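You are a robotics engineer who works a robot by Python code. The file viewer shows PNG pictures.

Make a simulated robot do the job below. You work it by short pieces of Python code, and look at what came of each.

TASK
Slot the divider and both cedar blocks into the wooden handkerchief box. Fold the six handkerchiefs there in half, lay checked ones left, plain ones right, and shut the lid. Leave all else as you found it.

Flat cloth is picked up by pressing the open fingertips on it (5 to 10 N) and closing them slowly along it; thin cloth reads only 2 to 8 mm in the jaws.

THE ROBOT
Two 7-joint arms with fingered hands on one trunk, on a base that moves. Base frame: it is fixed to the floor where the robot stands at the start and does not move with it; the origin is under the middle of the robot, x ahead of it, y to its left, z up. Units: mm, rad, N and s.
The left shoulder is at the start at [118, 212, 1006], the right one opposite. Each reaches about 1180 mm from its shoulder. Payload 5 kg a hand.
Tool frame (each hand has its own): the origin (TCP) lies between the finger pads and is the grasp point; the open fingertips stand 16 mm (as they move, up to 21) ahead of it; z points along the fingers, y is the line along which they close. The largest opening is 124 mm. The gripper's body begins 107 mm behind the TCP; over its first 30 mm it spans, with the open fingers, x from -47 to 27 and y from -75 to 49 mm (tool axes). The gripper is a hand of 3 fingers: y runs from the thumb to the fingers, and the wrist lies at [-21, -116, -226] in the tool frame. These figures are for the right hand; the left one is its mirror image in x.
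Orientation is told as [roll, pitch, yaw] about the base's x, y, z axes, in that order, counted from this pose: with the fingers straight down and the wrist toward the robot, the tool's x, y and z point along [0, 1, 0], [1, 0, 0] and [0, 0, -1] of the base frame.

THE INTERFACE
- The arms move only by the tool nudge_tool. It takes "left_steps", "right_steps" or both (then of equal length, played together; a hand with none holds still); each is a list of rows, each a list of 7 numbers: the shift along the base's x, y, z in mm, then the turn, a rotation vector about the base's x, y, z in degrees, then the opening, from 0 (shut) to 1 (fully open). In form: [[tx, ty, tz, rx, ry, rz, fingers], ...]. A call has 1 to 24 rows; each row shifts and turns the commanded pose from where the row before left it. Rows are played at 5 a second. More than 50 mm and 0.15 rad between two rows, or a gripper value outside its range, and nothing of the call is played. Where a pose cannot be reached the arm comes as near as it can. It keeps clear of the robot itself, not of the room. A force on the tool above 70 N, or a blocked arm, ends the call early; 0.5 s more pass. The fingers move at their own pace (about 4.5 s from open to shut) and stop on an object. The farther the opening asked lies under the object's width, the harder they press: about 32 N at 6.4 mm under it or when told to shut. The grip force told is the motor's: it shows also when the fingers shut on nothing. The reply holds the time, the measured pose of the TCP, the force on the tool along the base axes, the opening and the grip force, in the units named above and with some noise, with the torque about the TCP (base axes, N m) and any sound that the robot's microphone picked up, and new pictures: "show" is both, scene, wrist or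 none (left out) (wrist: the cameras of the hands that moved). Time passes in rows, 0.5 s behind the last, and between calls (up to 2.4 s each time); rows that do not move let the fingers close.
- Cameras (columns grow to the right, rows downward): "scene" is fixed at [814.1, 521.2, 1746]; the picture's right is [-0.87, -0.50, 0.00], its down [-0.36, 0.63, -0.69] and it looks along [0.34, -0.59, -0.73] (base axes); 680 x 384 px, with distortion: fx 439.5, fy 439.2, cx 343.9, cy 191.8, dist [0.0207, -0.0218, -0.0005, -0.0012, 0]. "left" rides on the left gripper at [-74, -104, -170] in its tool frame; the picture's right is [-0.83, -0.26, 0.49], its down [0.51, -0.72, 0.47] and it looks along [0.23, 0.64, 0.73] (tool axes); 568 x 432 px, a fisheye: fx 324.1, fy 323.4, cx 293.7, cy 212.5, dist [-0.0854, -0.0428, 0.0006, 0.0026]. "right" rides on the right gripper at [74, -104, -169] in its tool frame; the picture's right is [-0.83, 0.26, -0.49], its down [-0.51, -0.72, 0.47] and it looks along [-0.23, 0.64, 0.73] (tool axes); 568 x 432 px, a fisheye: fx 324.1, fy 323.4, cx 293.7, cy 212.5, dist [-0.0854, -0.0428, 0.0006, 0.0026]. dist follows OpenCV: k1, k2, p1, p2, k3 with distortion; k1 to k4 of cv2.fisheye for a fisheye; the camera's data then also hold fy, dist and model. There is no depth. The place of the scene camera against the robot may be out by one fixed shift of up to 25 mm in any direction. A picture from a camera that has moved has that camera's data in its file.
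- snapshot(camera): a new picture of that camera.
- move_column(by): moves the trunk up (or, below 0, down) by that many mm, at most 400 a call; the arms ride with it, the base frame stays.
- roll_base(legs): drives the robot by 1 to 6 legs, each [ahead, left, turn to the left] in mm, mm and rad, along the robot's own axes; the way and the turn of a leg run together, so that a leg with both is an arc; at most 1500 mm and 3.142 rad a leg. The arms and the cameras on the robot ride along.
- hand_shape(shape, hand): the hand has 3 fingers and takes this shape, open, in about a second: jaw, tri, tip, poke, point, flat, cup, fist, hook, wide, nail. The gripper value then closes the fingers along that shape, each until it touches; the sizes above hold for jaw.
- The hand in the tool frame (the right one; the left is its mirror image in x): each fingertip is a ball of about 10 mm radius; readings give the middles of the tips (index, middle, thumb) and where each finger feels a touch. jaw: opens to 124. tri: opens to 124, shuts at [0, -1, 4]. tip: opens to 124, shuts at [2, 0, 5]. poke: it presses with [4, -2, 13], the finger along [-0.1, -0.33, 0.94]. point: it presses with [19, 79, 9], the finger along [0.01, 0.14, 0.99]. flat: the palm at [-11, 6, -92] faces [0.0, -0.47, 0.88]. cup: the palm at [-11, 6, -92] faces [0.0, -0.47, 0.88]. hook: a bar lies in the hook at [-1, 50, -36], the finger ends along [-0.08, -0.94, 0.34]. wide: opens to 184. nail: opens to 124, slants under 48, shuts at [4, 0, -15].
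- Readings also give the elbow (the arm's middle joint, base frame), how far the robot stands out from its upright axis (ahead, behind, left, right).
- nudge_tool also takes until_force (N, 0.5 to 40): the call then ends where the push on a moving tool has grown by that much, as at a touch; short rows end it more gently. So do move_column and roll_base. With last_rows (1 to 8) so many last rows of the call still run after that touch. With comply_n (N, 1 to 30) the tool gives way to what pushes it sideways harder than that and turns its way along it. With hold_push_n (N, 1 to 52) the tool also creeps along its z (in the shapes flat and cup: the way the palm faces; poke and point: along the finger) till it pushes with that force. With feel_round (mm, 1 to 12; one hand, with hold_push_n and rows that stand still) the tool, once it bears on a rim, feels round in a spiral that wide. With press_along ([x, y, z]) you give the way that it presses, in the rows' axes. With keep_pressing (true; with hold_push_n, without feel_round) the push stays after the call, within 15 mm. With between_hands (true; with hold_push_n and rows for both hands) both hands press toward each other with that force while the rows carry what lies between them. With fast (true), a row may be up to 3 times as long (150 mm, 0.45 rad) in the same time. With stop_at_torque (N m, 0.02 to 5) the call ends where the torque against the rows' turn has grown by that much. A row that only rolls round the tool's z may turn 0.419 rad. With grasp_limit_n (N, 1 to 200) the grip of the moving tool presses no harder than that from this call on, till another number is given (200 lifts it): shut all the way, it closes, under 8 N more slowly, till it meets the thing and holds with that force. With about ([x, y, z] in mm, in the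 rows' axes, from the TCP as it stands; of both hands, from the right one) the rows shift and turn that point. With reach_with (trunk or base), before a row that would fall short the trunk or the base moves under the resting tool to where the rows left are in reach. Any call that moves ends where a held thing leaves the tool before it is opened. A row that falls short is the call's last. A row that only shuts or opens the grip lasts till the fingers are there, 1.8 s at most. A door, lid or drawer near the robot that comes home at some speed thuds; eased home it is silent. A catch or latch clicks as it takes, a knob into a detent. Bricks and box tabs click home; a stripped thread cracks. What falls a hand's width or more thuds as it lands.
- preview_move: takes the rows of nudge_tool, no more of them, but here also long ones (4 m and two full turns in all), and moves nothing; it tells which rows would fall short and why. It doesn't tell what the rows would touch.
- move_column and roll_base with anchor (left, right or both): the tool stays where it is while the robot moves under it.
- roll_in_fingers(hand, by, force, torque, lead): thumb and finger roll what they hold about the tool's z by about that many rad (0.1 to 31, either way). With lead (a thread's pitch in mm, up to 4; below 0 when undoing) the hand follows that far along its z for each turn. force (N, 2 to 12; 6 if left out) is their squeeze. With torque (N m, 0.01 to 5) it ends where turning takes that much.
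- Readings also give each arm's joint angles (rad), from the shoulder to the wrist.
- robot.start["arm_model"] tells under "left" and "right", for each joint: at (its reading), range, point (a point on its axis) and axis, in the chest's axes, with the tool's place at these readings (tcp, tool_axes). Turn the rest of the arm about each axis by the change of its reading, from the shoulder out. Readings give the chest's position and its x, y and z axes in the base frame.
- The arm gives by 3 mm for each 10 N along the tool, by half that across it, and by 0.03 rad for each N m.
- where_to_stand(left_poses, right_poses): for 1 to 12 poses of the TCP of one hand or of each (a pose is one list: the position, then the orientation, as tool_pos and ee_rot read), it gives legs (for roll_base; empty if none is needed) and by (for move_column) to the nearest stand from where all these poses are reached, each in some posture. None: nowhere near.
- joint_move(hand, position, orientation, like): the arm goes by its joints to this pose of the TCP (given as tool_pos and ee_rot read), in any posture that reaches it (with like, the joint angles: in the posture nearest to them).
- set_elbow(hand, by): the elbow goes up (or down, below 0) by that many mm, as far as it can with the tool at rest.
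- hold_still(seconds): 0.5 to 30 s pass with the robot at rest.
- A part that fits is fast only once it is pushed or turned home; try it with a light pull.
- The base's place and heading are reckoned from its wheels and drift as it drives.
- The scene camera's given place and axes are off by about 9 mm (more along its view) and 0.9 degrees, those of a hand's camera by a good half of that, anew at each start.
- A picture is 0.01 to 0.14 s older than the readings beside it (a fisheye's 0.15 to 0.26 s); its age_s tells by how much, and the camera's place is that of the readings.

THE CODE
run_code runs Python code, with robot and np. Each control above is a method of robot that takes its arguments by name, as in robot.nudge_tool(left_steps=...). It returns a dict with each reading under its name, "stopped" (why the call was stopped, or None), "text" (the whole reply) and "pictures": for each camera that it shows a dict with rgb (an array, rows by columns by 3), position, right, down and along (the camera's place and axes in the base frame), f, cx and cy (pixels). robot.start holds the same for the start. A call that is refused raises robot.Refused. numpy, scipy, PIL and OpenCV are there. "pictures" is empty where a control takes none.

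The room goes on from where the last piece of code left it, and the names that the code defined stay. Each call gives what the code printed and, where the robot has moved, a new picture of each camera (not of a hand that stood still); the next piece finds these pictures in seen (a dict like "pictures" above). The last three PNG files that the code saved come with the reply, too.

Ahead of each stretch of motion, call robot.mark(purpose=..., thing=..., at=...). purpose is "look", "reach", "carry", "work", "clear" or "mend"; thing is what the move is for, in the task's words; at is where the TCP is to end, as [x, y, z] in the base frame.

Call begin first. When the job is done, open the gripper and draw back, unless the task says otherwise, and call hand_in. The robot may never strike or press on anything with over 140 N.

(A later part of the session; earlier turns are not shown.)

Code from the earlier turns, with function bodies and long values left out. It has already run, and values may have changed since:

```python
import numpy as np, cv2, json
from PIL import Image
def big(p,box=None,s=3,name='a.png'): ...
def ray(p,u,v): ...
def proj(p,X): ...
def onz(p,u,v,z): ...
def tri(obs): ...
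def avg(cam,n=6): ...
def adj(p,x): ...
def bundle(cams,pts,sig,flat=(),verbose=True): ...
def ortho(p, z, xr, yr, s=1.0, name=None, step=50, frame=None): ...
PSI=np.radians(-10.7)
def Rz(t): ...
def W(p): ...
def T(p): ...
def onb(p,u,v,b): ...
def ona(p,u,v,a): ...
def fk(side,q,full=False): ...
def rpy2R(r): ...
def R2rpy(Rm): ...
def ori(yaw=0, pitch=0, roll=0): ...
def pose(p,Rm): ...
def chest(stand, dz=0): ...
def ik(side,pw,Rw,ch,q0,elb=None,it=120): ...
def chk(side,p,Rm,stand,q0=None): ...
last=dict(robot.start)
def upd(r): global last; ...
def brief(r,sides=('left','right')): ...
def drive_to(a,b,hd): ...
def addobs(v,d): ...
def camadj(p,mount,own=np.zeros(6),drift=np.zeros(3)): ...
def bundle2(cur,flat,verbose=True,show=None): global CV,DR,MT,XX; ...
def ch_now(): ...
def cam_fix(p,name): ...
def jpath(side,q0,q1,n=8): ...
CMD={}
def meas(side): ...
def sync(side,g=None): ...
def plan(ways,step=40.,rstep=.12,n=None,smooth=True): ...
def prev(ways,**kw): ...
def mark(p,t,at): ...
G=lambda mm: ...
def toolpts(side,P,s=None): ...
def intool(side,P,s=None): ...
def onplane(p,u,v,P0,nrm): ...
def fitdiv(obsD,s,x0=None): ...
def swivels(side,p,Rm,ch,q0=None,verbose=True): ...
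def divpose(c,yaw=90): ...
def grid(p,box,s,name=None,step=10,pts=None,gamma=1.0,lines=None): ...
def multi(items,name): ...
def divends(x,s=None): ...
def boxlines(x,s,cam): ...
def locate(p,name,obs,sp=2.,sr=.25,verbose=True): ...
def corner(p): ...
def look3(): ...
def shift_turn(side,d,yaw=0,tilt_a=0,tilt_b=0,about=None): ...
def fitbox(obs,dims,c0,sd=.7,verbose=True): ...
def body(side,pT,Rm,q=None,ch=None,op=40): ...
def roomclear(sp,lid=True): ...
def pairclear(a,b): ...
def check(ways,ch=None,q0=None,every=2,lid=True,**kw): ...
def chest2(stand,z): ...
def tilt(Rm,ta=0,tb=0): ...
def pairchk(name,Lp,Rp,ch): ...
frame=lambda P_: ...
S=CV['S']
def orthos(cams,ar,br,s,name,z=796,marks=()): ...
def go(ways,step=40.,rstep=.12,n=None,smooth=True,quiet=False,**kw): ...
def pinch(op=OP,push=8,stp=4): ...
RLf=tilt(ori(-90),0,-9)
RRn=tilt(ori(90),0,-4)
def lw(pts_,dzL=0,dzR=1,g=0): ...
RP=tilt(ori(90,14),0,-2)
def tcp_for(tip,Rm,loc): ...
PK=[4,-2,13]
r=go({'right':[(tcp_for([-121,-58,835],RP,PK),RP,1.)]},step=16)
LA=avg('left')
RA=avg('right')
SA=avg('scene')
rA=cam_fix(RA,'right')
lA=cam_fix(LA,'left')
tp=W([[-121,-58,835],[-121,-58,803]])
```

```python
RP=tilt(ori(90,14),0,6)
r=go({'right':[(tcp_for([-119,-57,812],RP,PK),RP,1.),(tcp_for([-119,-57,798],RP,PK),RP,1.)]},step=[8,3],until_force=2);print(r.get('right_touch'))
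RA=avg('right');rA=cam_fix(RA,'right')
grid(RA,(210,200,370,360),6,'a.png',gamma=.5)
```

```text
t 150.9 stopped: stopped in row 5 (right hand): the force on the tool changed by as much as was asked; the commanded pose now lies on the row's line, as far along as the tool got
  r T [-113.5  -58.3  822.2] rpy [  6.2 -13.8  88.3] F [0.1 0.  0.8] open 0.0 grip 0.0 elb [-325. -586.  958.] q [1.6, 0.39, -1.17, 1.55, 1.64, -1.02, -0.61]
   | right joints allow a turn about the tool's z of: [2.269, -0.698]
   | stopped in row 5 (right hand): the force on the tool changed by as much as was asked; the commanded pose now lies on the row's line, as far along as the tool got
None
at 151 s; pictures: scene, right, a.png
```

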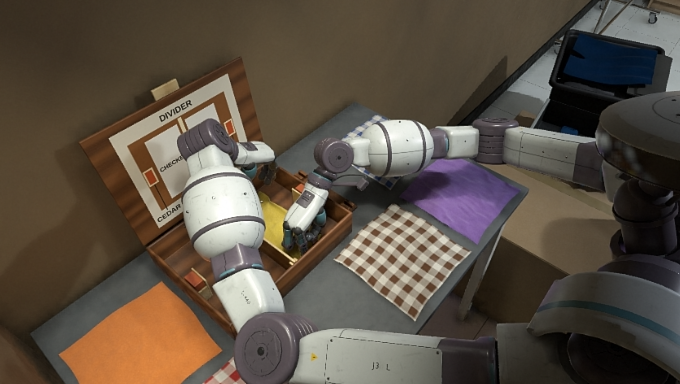

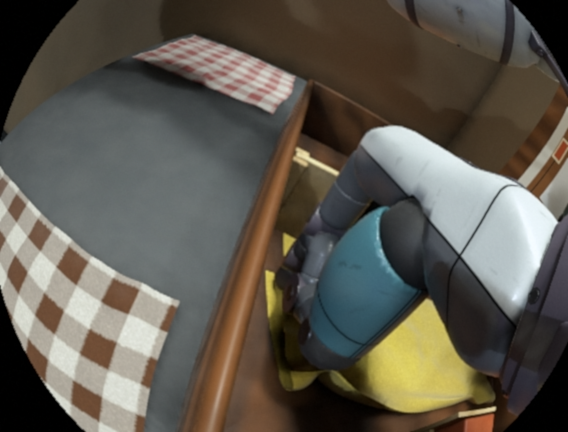

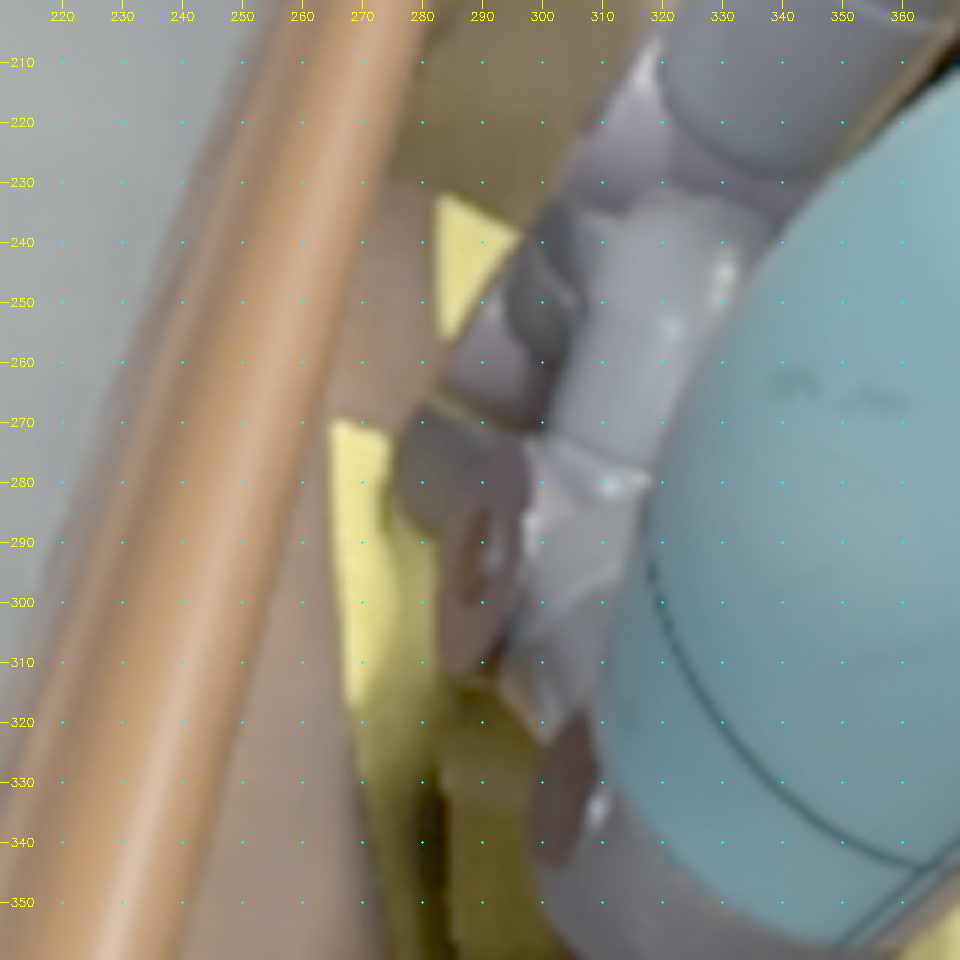

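```python
p0=T(CMD['right'][0])
r=go({'right':[(p0+[-5,1,2],None,1.),(p0+[-5,1,0],None,1.)]},n=[1,1],quiet=True)
r=go({'right':[(None,None,1.)]},n=[3],hold_push_n=3.5,press_along=[0,0,-1]);print(r.get('right_touch'))
p0=T(CMD['right'][0])
r=go({'right':[(p0+[-2,22,0],None,1.)]},step=4,hold_push_n=3.5,press_along=[0,0,-1]);print(r.get('right_touch'))
RA=avg('right');LA=avg('left');rA=cam_fix(RA,'right')
multi([(LA,(420,110,568,300),4.5,dict(gamma=.55)),(RA,(230,200,400,420),4.5,dict(gamma=.5))],'a.png')
```

```text
t 152.4 stopped: None
  r T [-118.6  -57.1  821.8] rpy [  6.2 -13.9  88.3] F [0.7 1.  4.5] open 0.0 grip 0.1 elb [-327. -587.  956.] q [1.6, 0.39, -1.17, 1.56, 1.63, -1.01, -0.6]
   | left_mean force: [0.22, -0.04, 0.19]
   | right_mean force: [0.54, 0.14, 2.32]
   | right joints allow a turn about the tool's z of: [2.443, -0.873]
None
t 154.1 stopped: None
  r T [-119.6  -38.2  821.9] rpy [  6.3 -14.2  88. ] F [ 0.6 -7.2  3.6] open 0.0 grip 0.1 elb [-323. -572.  954.] q [1.6, 0.36, -1.17, 1.55, 1.61, -1.0, -0.58]
   | right_touch: [-, [-16.4, 49.8, -33.9], -]
   | right joints allow a turn about the tool's z of: [2.094, -0.698]
[None, [-16.4, 49.8, -33.9], None]
at 154 s; pictures: scene, right, a.png
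```

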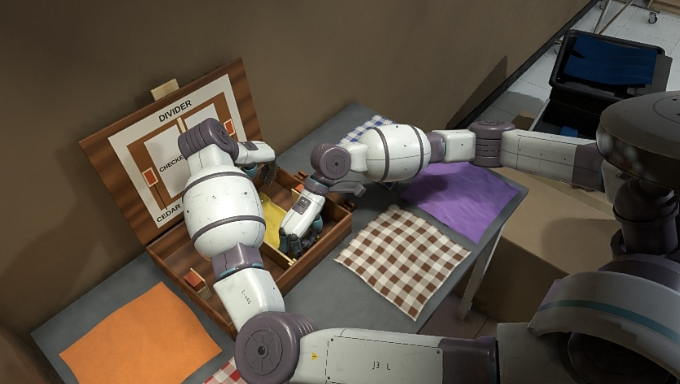

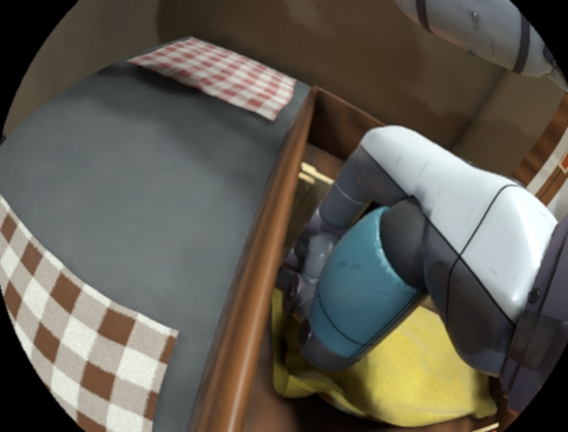

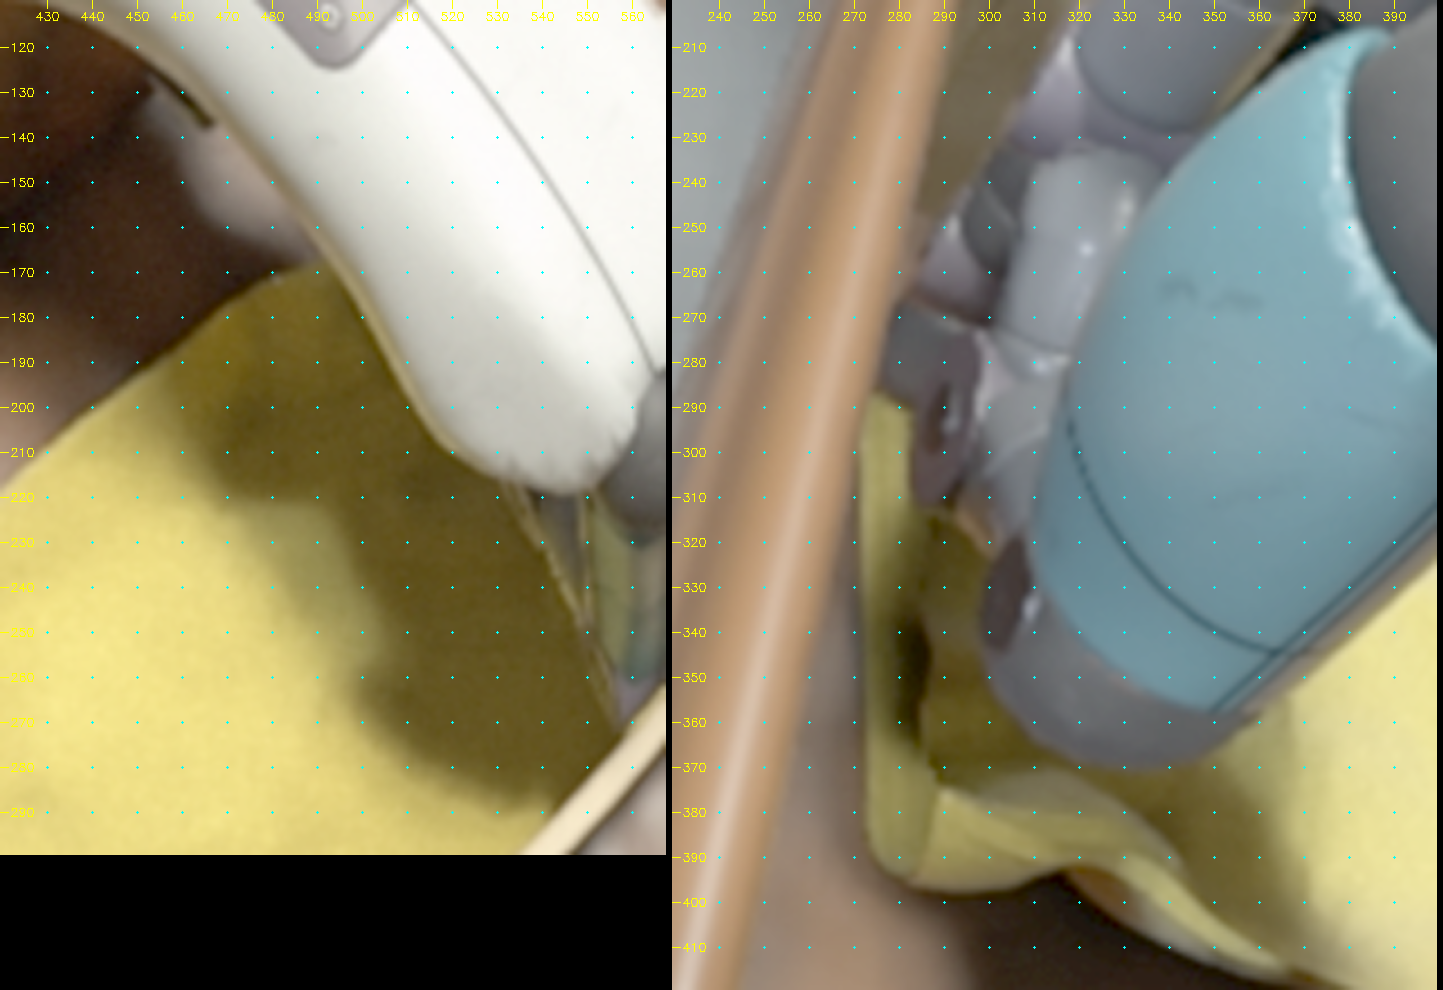

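```python
print(np.array(last['right_wrist_torque'])@Rz(PSI)*1000,np.array(last['right_ft_force'])@Rz(PSI),last['right_fingertips'])
sync('right',1.);p0=T(CMD['right'][0])
r=go({'right':[(p0+[0,-4,6],None,1.),(p0+[5,-20,30],None,1.)]},step=[5,12])
RA=avg('right');LA=avg('left');SA=avg('scene');rA=cam_fix(RA,'right');lA=cam_fix(LA,'left')
multi([(LA,(420,110,568,300),4.5,dict(gamma=.55)),(RA,(230,200,400,420),4.5,dict(gamma=.5))],'a.png')
```

```text
[ 194.7   47.  -100. ] [ 0.6 -7.2  3.6] [[3.5, 0.4, 3.7], [-12.8, -6.0, -57.8], [7.9, -3.4, -49.8]]
t 155.6 stopped: None
  r T [-115.6  -55.   850.1] rpy [  6.2 -13.8  88.3] F [-0.4  0.1  0.2] open 0.0 grip 0.1 elb [-320. -584.  967.] q [1.62, 0.38, -1.15, 1.57, 1.64, -1.04, -0.56]
   | right joints allow a turn about the tool's z of: [2.094, -0.873]
at 156 s; pictures: scene, right, a.png
```

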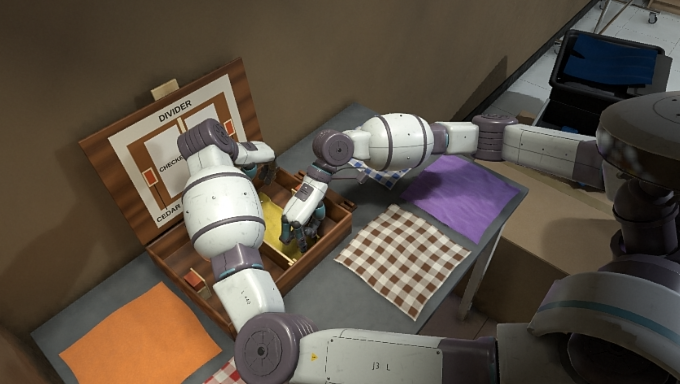

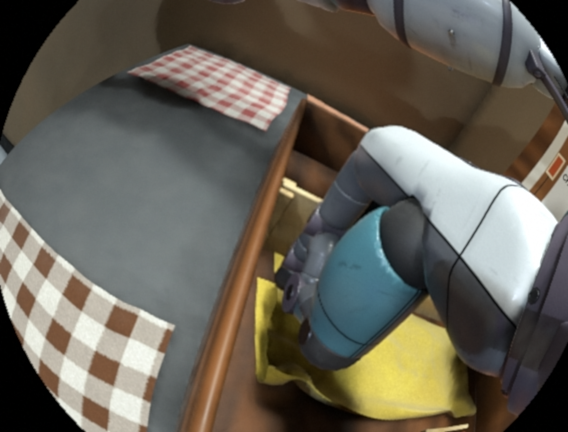

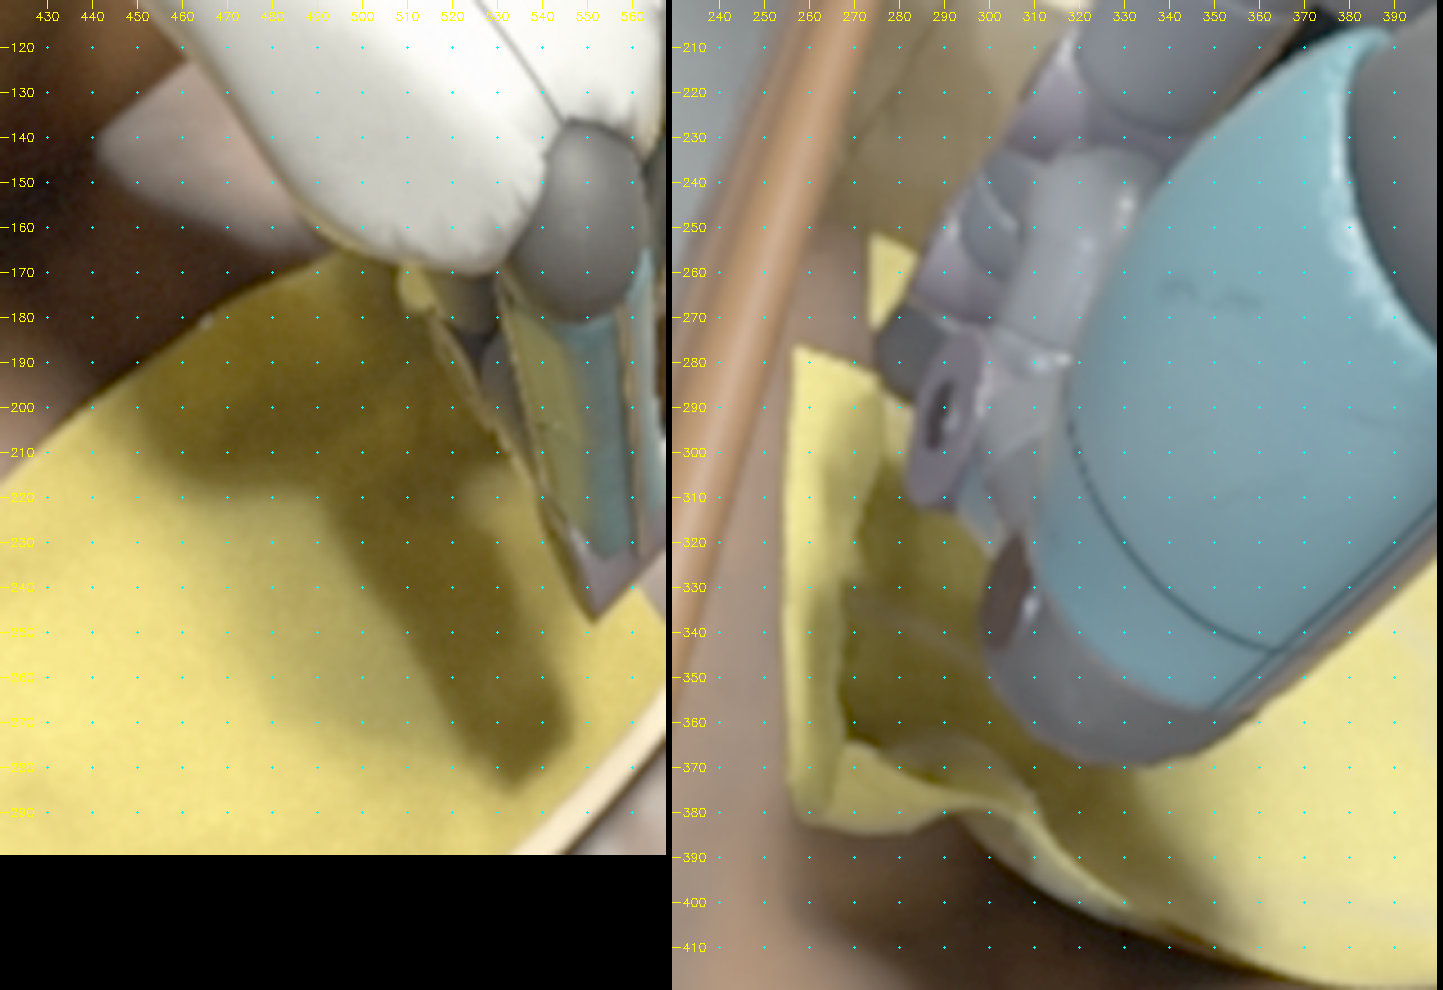

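```python
import inspect
sc=avg('scene');L0=cam_fix(avg('left'),'left');R0=cam_fix(avg('right'),'right')
Image.fromarray(cv2.resize(sc['rgb'],None,fx=2,fy=2,interpolation=cv2.INTER_CUBIC)).save('sc.png')
Image.fromarray(cv2.resize(np.hstack([L0['rgb'],R0['rgb']]),None,fx=1.5,fy=1.5,interpolation=cv2.INTER_CUBIC)).save('lr.png')
brief(last)
```

```text
t 155.6 stopped: None
  l T [  80.2 -100.7  905.4] rpy [  9.1   0.2 -89.9] F [ 0.5 -0.   0.1] open 28.7 grip 0.2 elb [-326.  193. 1025.] q [1.72, 0.5, -0.89, 1.21, 1.54, -1.41, -1.09]
  r T [-115.6  -55.   850.1] rpy [  6.2 -13.8  88.3] F [-0.4  0.1  0.2] open 0.0 grip 0.1 elb [-320. -584.  967.] q [1.62, 0.38, -1.15, 1.57, 1.64, -1.04, -0.56]
   | right joints allow a turn about the tool's z of: [2.094, -0.873]
at 156 s; pictures: sc.png, lr.png
```

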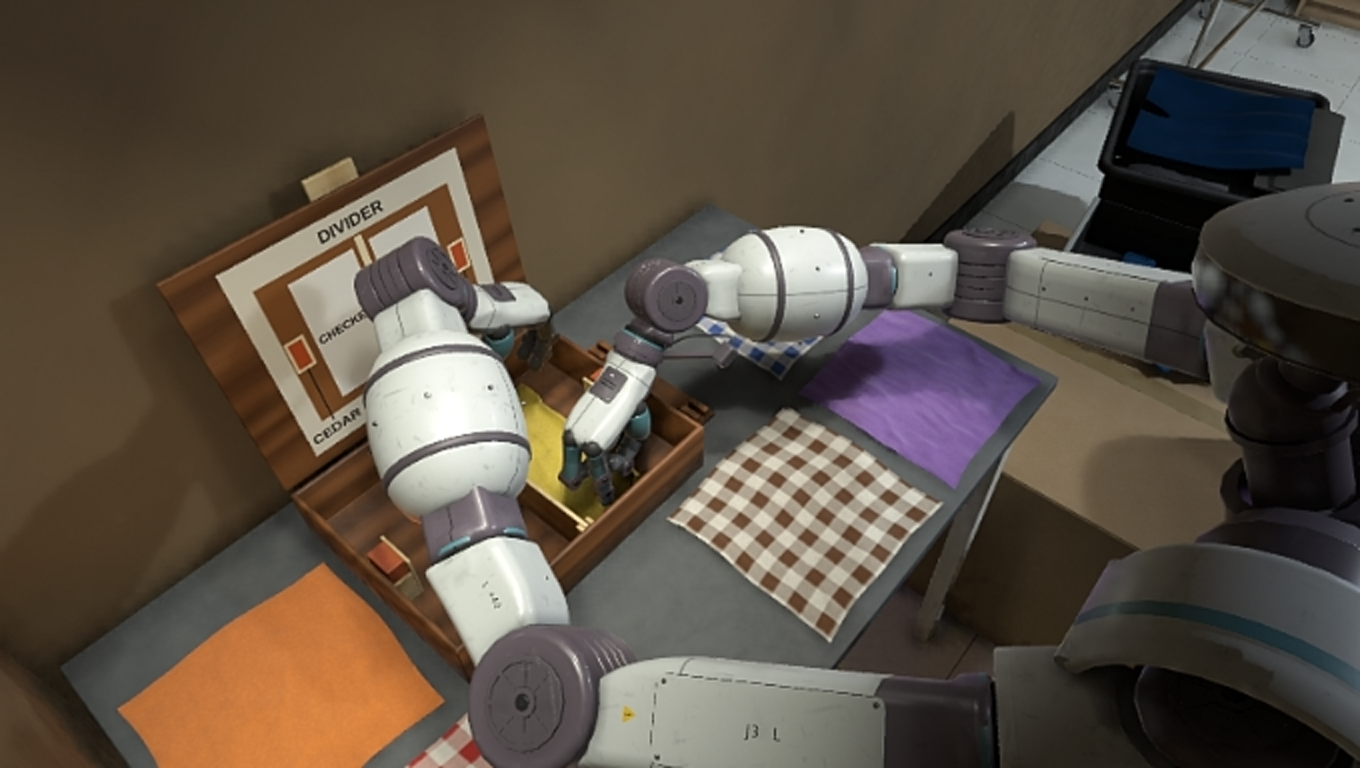

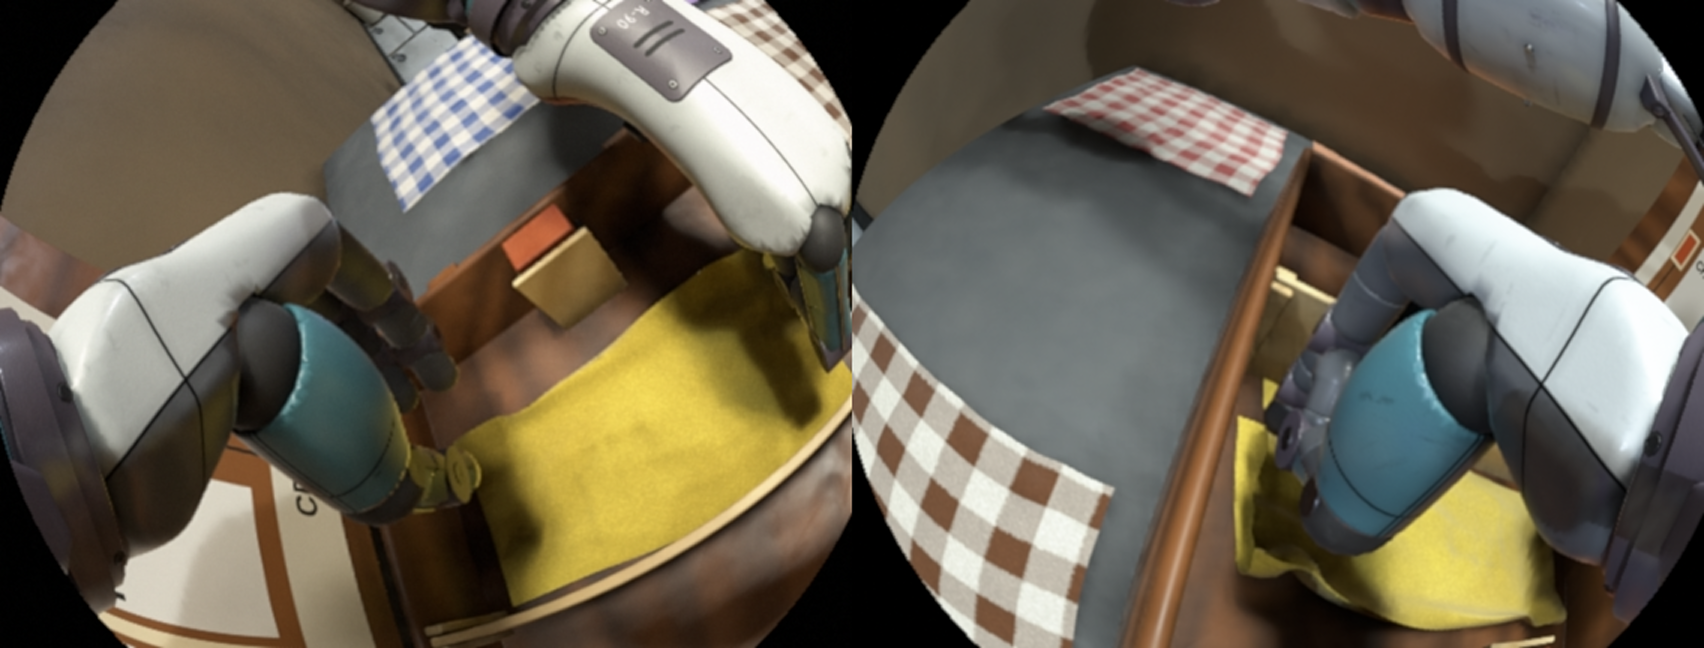

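```python
R0=cam_fix(avg('right',10),'right')
grid(R0,(230,220,500,432),4.5,'r.png',step=20,gamma=.7)
orthos([R0,L0,dict(S,rgb=sc['rgb'])],(-160,160),(-200,20),2.2,'o.png',z=805)
```

```text
at 156 s; pictures: r.png, o.png
```

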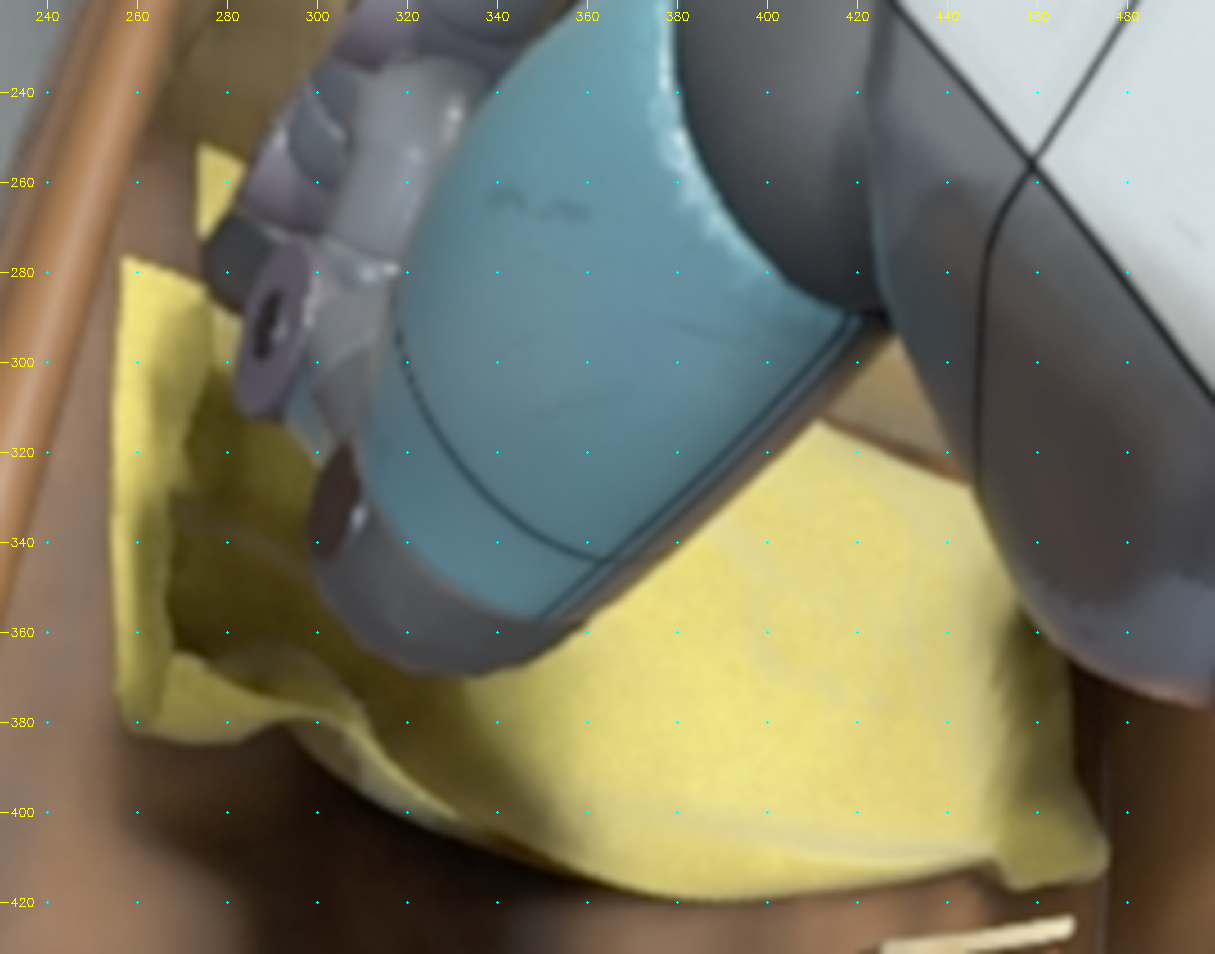

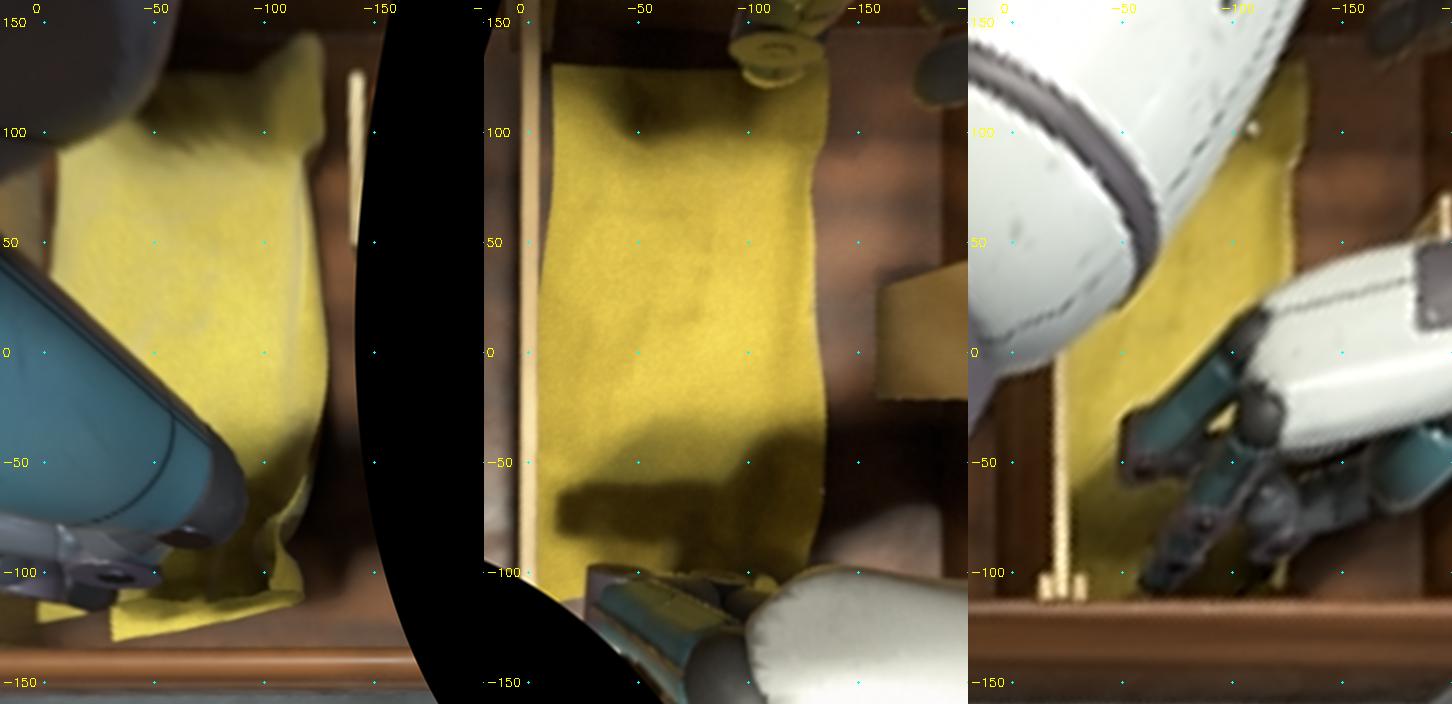

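```python
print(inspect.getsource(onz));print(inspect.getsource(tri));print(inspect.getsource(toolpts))
for nm,uv,z in [('lowcorner',(256.5,276.5),803),('low edge',(255,310),803),('low edge',(254.5,340),803),('low end',(256,375),806),('upcorner',(273.5,251.5),806),('up edge',(276,290),806),('up edge',(272,310),806),('up edge',(267,330),808),('crest',(268,366),825),('crest',(290,362),825),('crest',(312,378),825),('divider foot',(430,320),801)]:
    print(nm,T(onz(R0,uv,z)).round(1))
print(T(R0['position']))
print([l for l in last['text'].split('\n') if 'right_fingertips' in l or 'right_shape' in l])
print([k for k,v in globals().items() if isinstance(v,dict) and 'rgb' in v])
```

```text
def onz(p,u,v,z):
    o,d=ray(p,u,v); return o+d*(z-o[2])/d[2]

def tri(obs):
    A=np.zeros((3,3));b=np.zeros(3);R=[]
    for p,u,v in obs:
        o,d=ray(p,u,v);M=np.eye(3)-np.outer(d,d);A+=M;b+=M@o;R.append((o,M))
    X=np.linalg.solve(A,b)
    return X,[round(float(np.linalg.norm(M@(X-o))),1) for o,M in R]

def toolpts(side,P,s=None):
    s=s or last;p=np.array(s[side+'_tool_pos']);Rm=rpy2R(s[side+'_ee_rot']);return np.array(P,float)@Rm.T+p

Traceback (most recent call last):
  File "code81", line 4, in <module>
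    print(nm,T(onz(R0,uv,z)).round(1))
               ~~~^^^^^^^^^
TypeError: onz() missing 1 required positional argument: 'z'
at 156 s; pictures: none, as the robot has not moved
```

```python
for nm,uv,z in [('lowcorner',(256.5,276.5),803),('low edge',(255,310),803),('low edge',(254.5,340),803),('low end',(256,375),806),('upcorner',(273.5,251.5),806),('up edge',(276,290),806),('up edge',(272,310),806),('up edge',(267,330),808),('crest',(268,366),825),('crest',(290,362),825),('crest',(312,378),825),('divider foot',(430,320),801)]:
    print(nm,T(onz(R0,*uv,z)).round(1))
print(T(R0['position']))
print([l for l in last['text'].split('\n') if 'right_fingertips' in l or 'right_shape' in l])
pics_=[k for k,v in globals().items() if isinstance(v,dict) and 'rgb' in v and 'position' in v]
print([(k,T(globals()[k]['position']).round().astype(int).tolist()) for k in pics_[-25:]])
```

```text
lowcorner [-131.3  -29.7  803. ]
low edge [-125.5  -60.9  803. ]
low edge [-120.5  -85.9  803. ]
low end [-114.8 -114.   806. ]
upcorner [-123.6    1.6  806. ]
up edge [-114.   -37.1  806. ]
up edge [-113.7  -57.   806. ]
up edge [-114.7  -77.   808. ]
crest [-114.3 -113.2  825. ]
crest [-100.5 -105.2  825. ]
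crest [ -83.7 -112.4  825. ]
divider foot [ 69.4   1.6 801. ]
[-171.4 -195.   997.5]
['right_shape: poke', 'right_fingertips: [[3.9, 2.4, 4.0], [-13.0, -4.3, -56.3], [7.9, -3.4, -49.8]]']
[('S5', [-589, 349, 1746]), ('r5', [-60, -120, 1096]), ('l5', [-215, 135, 1160]), ('s5', [-609, 349, 1733]), ('L6', [-210, 133, 1160]), ('R6', [-58, -116, 1013]), ('S6', [-589, 349, 1746]), ('r6', [-71, -119, 1058]), ('Rn', [-78, -115, 1079]), ('l2', [-118, -232, 1194]), ('R7', [-137, -511, 1169]), ('L7', [-105, 105, 1084]), ('S7', [-589, 349, 1746]), ('r7', [-134, -512, 1170]), ('R8', [-137, -511, 1169]), ('L8', [-123, 90, 1114]), ('S8', [-589, 349, 1746]), ('l7', [-111, 107, 1084]), ('im', [-137, -510, 1169]), ('LA', [-21, 2, 1062]), ('RA', [-174, -196, 997]), ('SA', [-589, 349, 1746]), ('rA', [-171, -195, 997]), ('lA', [-19, 7, 1063]), ('sc', [-589, 349, 1746])]
at 156 s; pictures: none, as the robot has not moved
```

```python
orthos([RA,rA,R0],(-160,-40),(-150,20),3,'o.png',z=804)
multi([(RA,(230,220,380,432),3.5,dict(step=20,gamma=.7)),(R0,(230,220,380,432),3.5,dict(step=20,gamma=.7))],'m.png')
```

```text
at 156 s; pictures: o.png, m.png
```

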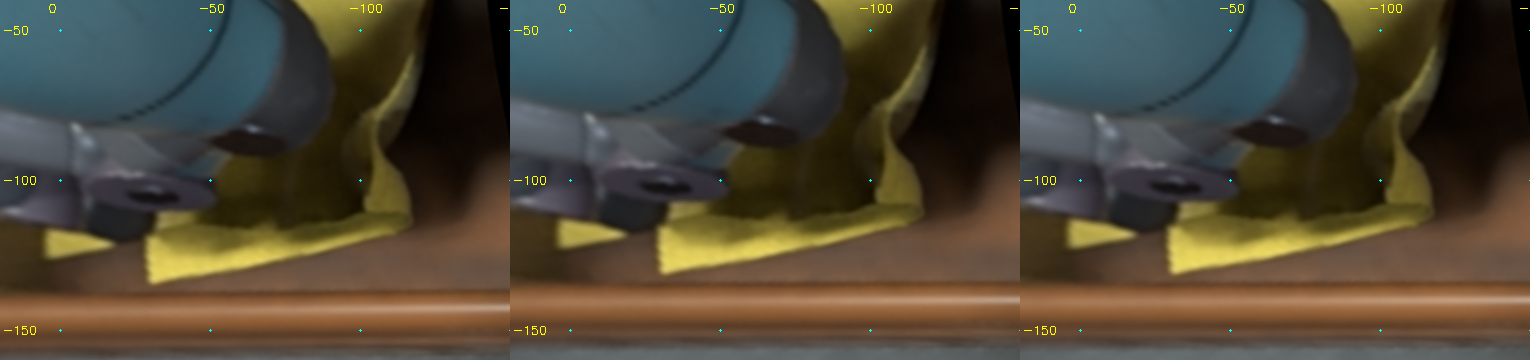

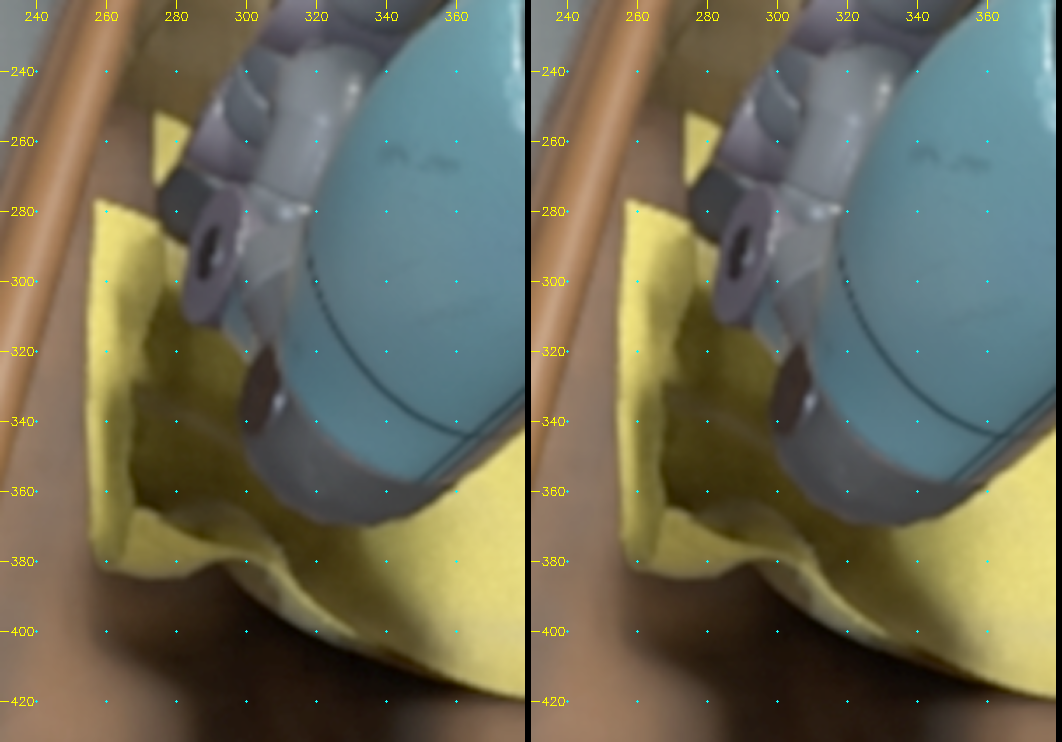

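```python
names=[k for k in pics_]
print([(k,T(globals()[k]['position']).round().astype(int).tolist()) for k in names[:-25][-45:]])
out=[]
for k in names:
    p=globals()[k]
    if 'model' not in p and p['rgb'].shape[1]!=568: continue
    try:
        uv=proj(p,W(np.array([[-115,-80,805.]])))[0]
    except Exception as e: continue
    if 0<uv[0]<568 and 0<uv[1]<432:
        u,v=int(uv[0]),int(uv[1]);c=p['rgb'][max(0,v-25):v+25,max(0,u-25):u+25].reshape(-1,3).astype(float)
        yel=((c[:,0]>90)&(c[:,1]>80)&(c[:,2]<.6*c[:,1])&(c[:,1]>.8*c[:,0])).mean()
        if yel>.1: out.append((k,u,v,round(yel,2)))
print(out)
```

```text
[('p', [-78, -115, 1079]), ('S0', [-589, 349, 1746]), ('L0', [-19, 7, 1063]), ('R0', [-171, -195, 997]), ('S', [-609, 349, 1733]), ('L', [-605, -195, 1105]), ('R', [-673, -661, 1185]), ('L1', [-601, -196, 1193]), ('R1', [-677, -659, 1272]), ('S1', [-589, 349, 1746]), ('L2', [-112, -235, 1194]), ('R2', [-270, -676, 1273]), ('S2', [-589, 349, 1746]), ('L3', [-113, -235, 1195]), ('R3', [-20, -337, 1043]), ('l3', [-116, -232, 1194]), ('r3', [-17, -339, 1045]), ('L4', [-113, -235, 1194]), ('R4', [-12, -351, 1093]), ('r4', [-9, -353, 1094]), ('l4', [-116, -232, 1194]), ('L5', [-209, 133, 1160]), ('R5', [-64, -120, 1095])]
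[('S0', 312, 263, np.float64(0.14)), ('R0', 264, 334, np.float64(0.22)), ('S1', 312, 263, np.float64(0.15)), ('S2', 312, 263, np.float64(0.14)), ('S5', 312, 263, np.float64(0.15)), ('S6', 312, 263, np.float64(0.15)), ('S7', 312, 263, np.float64(0.15)), ('S8', 312, 263, np.float64(0.15)), ('RA', 267, 336, np.float64(0.21)), ('rA', 264, 334, np.float64(0.22))]
at 156 s; pictures: none, as the robot has not moved
```

```python
Rp=tilt(ori(90,25),0,6)
tipl=[3.9,2.4,4.0]
p1=tcp_for([-121.5,-55,822],Rp,tipl);p2=tcp_for([-121.5,-30,814],Rp,tipl)
print(p1,p2)
check({'right':[(p1,Rp,0),(p2,Rp,0)]},step=15,every=1)
```

```text
[-117.3  -58.9  824.2] [-117.3  -33.9  816.2]
0 (95, 2, 9) l e0 elb[-326, 193, 1025] {} | r e0 elb[-339, -596, 940] {}
1 (102, 2, 8) l e0 elb[-326, 193, 1025] {} | r e0 elb[-356, -600, 917] {'box': (33, 9)}
2 (102, 2, 9) l e0 elb[-326, 193, 1025] {} | r e0 elb[-355, -594, 914] {'box': (27, 9)}
3 (95, 2, 10) l e0 elb[-326, 193, 1025] {} | r e0 elb[-350, -581, 913] {'box': (25, 9)}
at 156 s; pictures: none, as the robot has not moved
```

```python
mark('mend','yellow handkerchief: even up the short lower corner',p2)
r=go({'right':[(p1+[0,0,8],Rp,0),(p1,Rp,0)]},step=15,rstep=.07,quiet=True)
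r=go({'right':[(None,None,0)]},n=[5],hold_push_n=6,press_along=[0,0,-1])
R1=cam_fix(avg('right',6),'right')
tp=toolpts('right',[tipl]);print(T(tp))
grid(R1,(200,200,420,432),4,'r.png',step=20,gamma=.7,pts=proj(R1,np.vstack([tp,tp-[0,0,10]])))
```

```text
t 158.4 stopped: None
  r T [-117.6  -55.8  820.9] rpy [  6.4 -24.5  87.7] F [1.3 0.7 5.8] open 0.0 grip 0.1 elb [-355. -597.  917.] q [1.48, 0.41, -1.07, 1.57, 1.73, -0.93, -0.75]
   | left_mean force: [0.31, -0.12, 0.21]
   | right_mean force: [0.8, 0.11, 4.48]
   | right_touch: [[4.3, -1.3, 12.2], -, -]
   | right joints allow a turn about the tool's z of: [3.316, -1.047]
[[-121.8  -52.   818.7]]
at 159 s; pictures: scene, right, r.png
```

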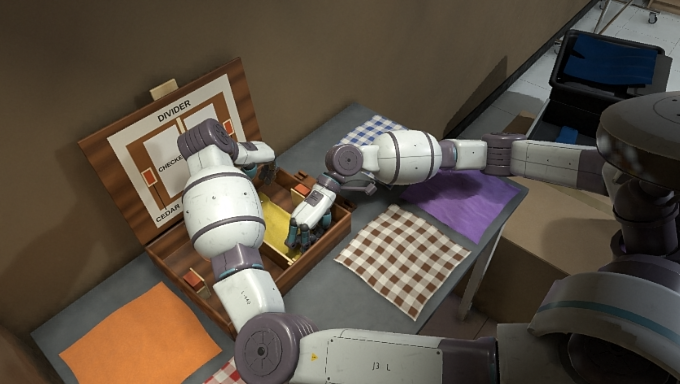

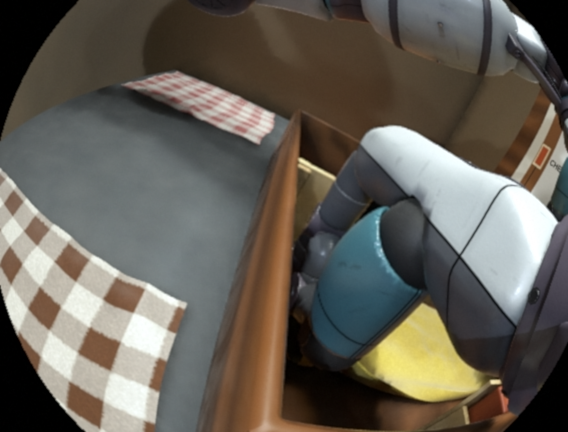

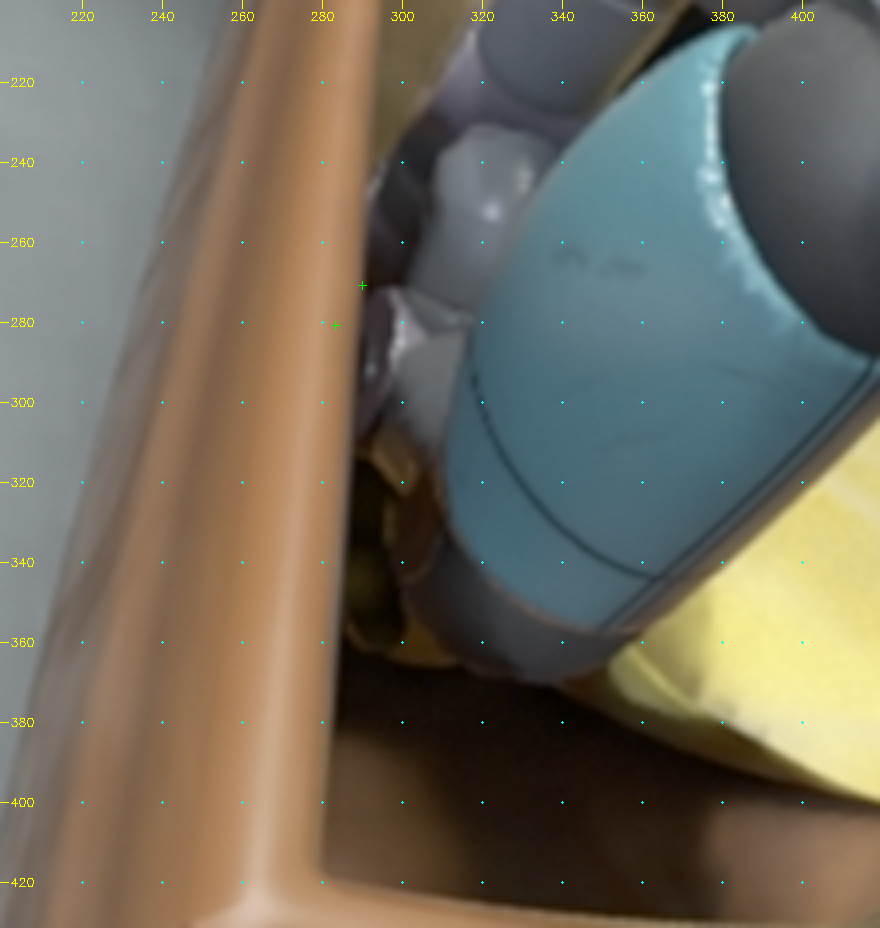

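```python
sync('right',0)
pc=T(CMD['right'][0]);CMD['right'][0]=W(pc-[0,0,1.7]);pc=T(CMD['right'][0])
r=go({'right':[(pc+[0,23,0],None,0)]},step=4,hold_push_n=6,press_along=[0,0,-1])
```

```text
t 162.9 stopped: None
  r T [-117.7  -33.4  821.2] rpy [  6.5 -24.4  87.7] F [ 1.2 -0.4  5.4] open 0.0 grip 0.0 elb [-348. -580.  917.] q [1.49, 0.37, -1.08, 1.54, 1.71, -0.92, -0.73]
   | right_touch: [[4.1, -3.2, 11.3], -, -]
   | right joints allow a turn about the tool's z of: [3.142, -0.873]
at 163 s; pictures: scene, right
```

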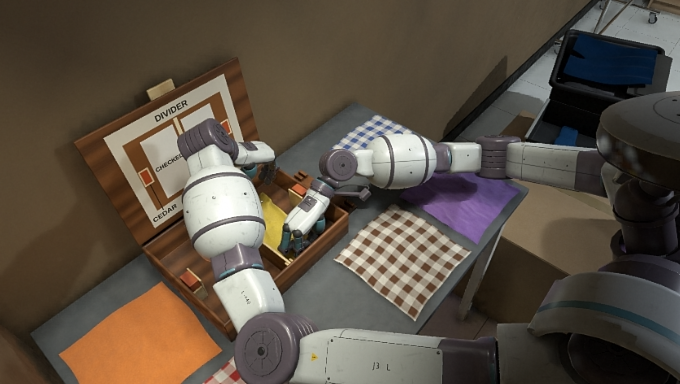

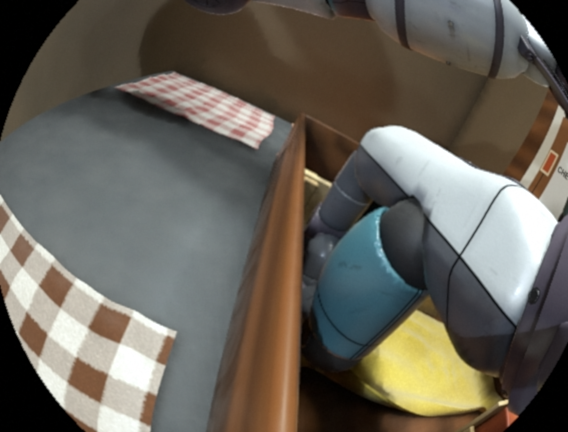

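```python
pc=T(CMD['right'][0])
mark('clear','yellow handkerchief',[-110,-70,905])
r=go({'right':[(pc+[0,-2,14],None,0),([-110,-70,905],ori(90,4),0)]},step=25,rstep=.1)
R1=cam_fix(avg('right',8),'right');L1=cam_fix(avg('left',8),'left')
grid(R1,(180,240,480,432),4,'r.png',step=20,gamma=.7)
orthos([R1,L1],(-160,160),(-200,20),2.6,'o.png',z=806)
```

```text
t 164.5 stopped: None
  r T [-110.4  -70.3  904. ] rpy [ 0.  -3.9 90. ] F [0.3 0.5 0.3] open 0.0 grip 0.1 elb [-294. -583. 1027.] q [1.77, 0.38, -1.2, 1.63, 1.54, -1.16, -0.44]
   | right joints allow a turn about the tool's z of: [2.094, -1.571]
at 165 s; pictures: scene, right, r.png, o.png
```

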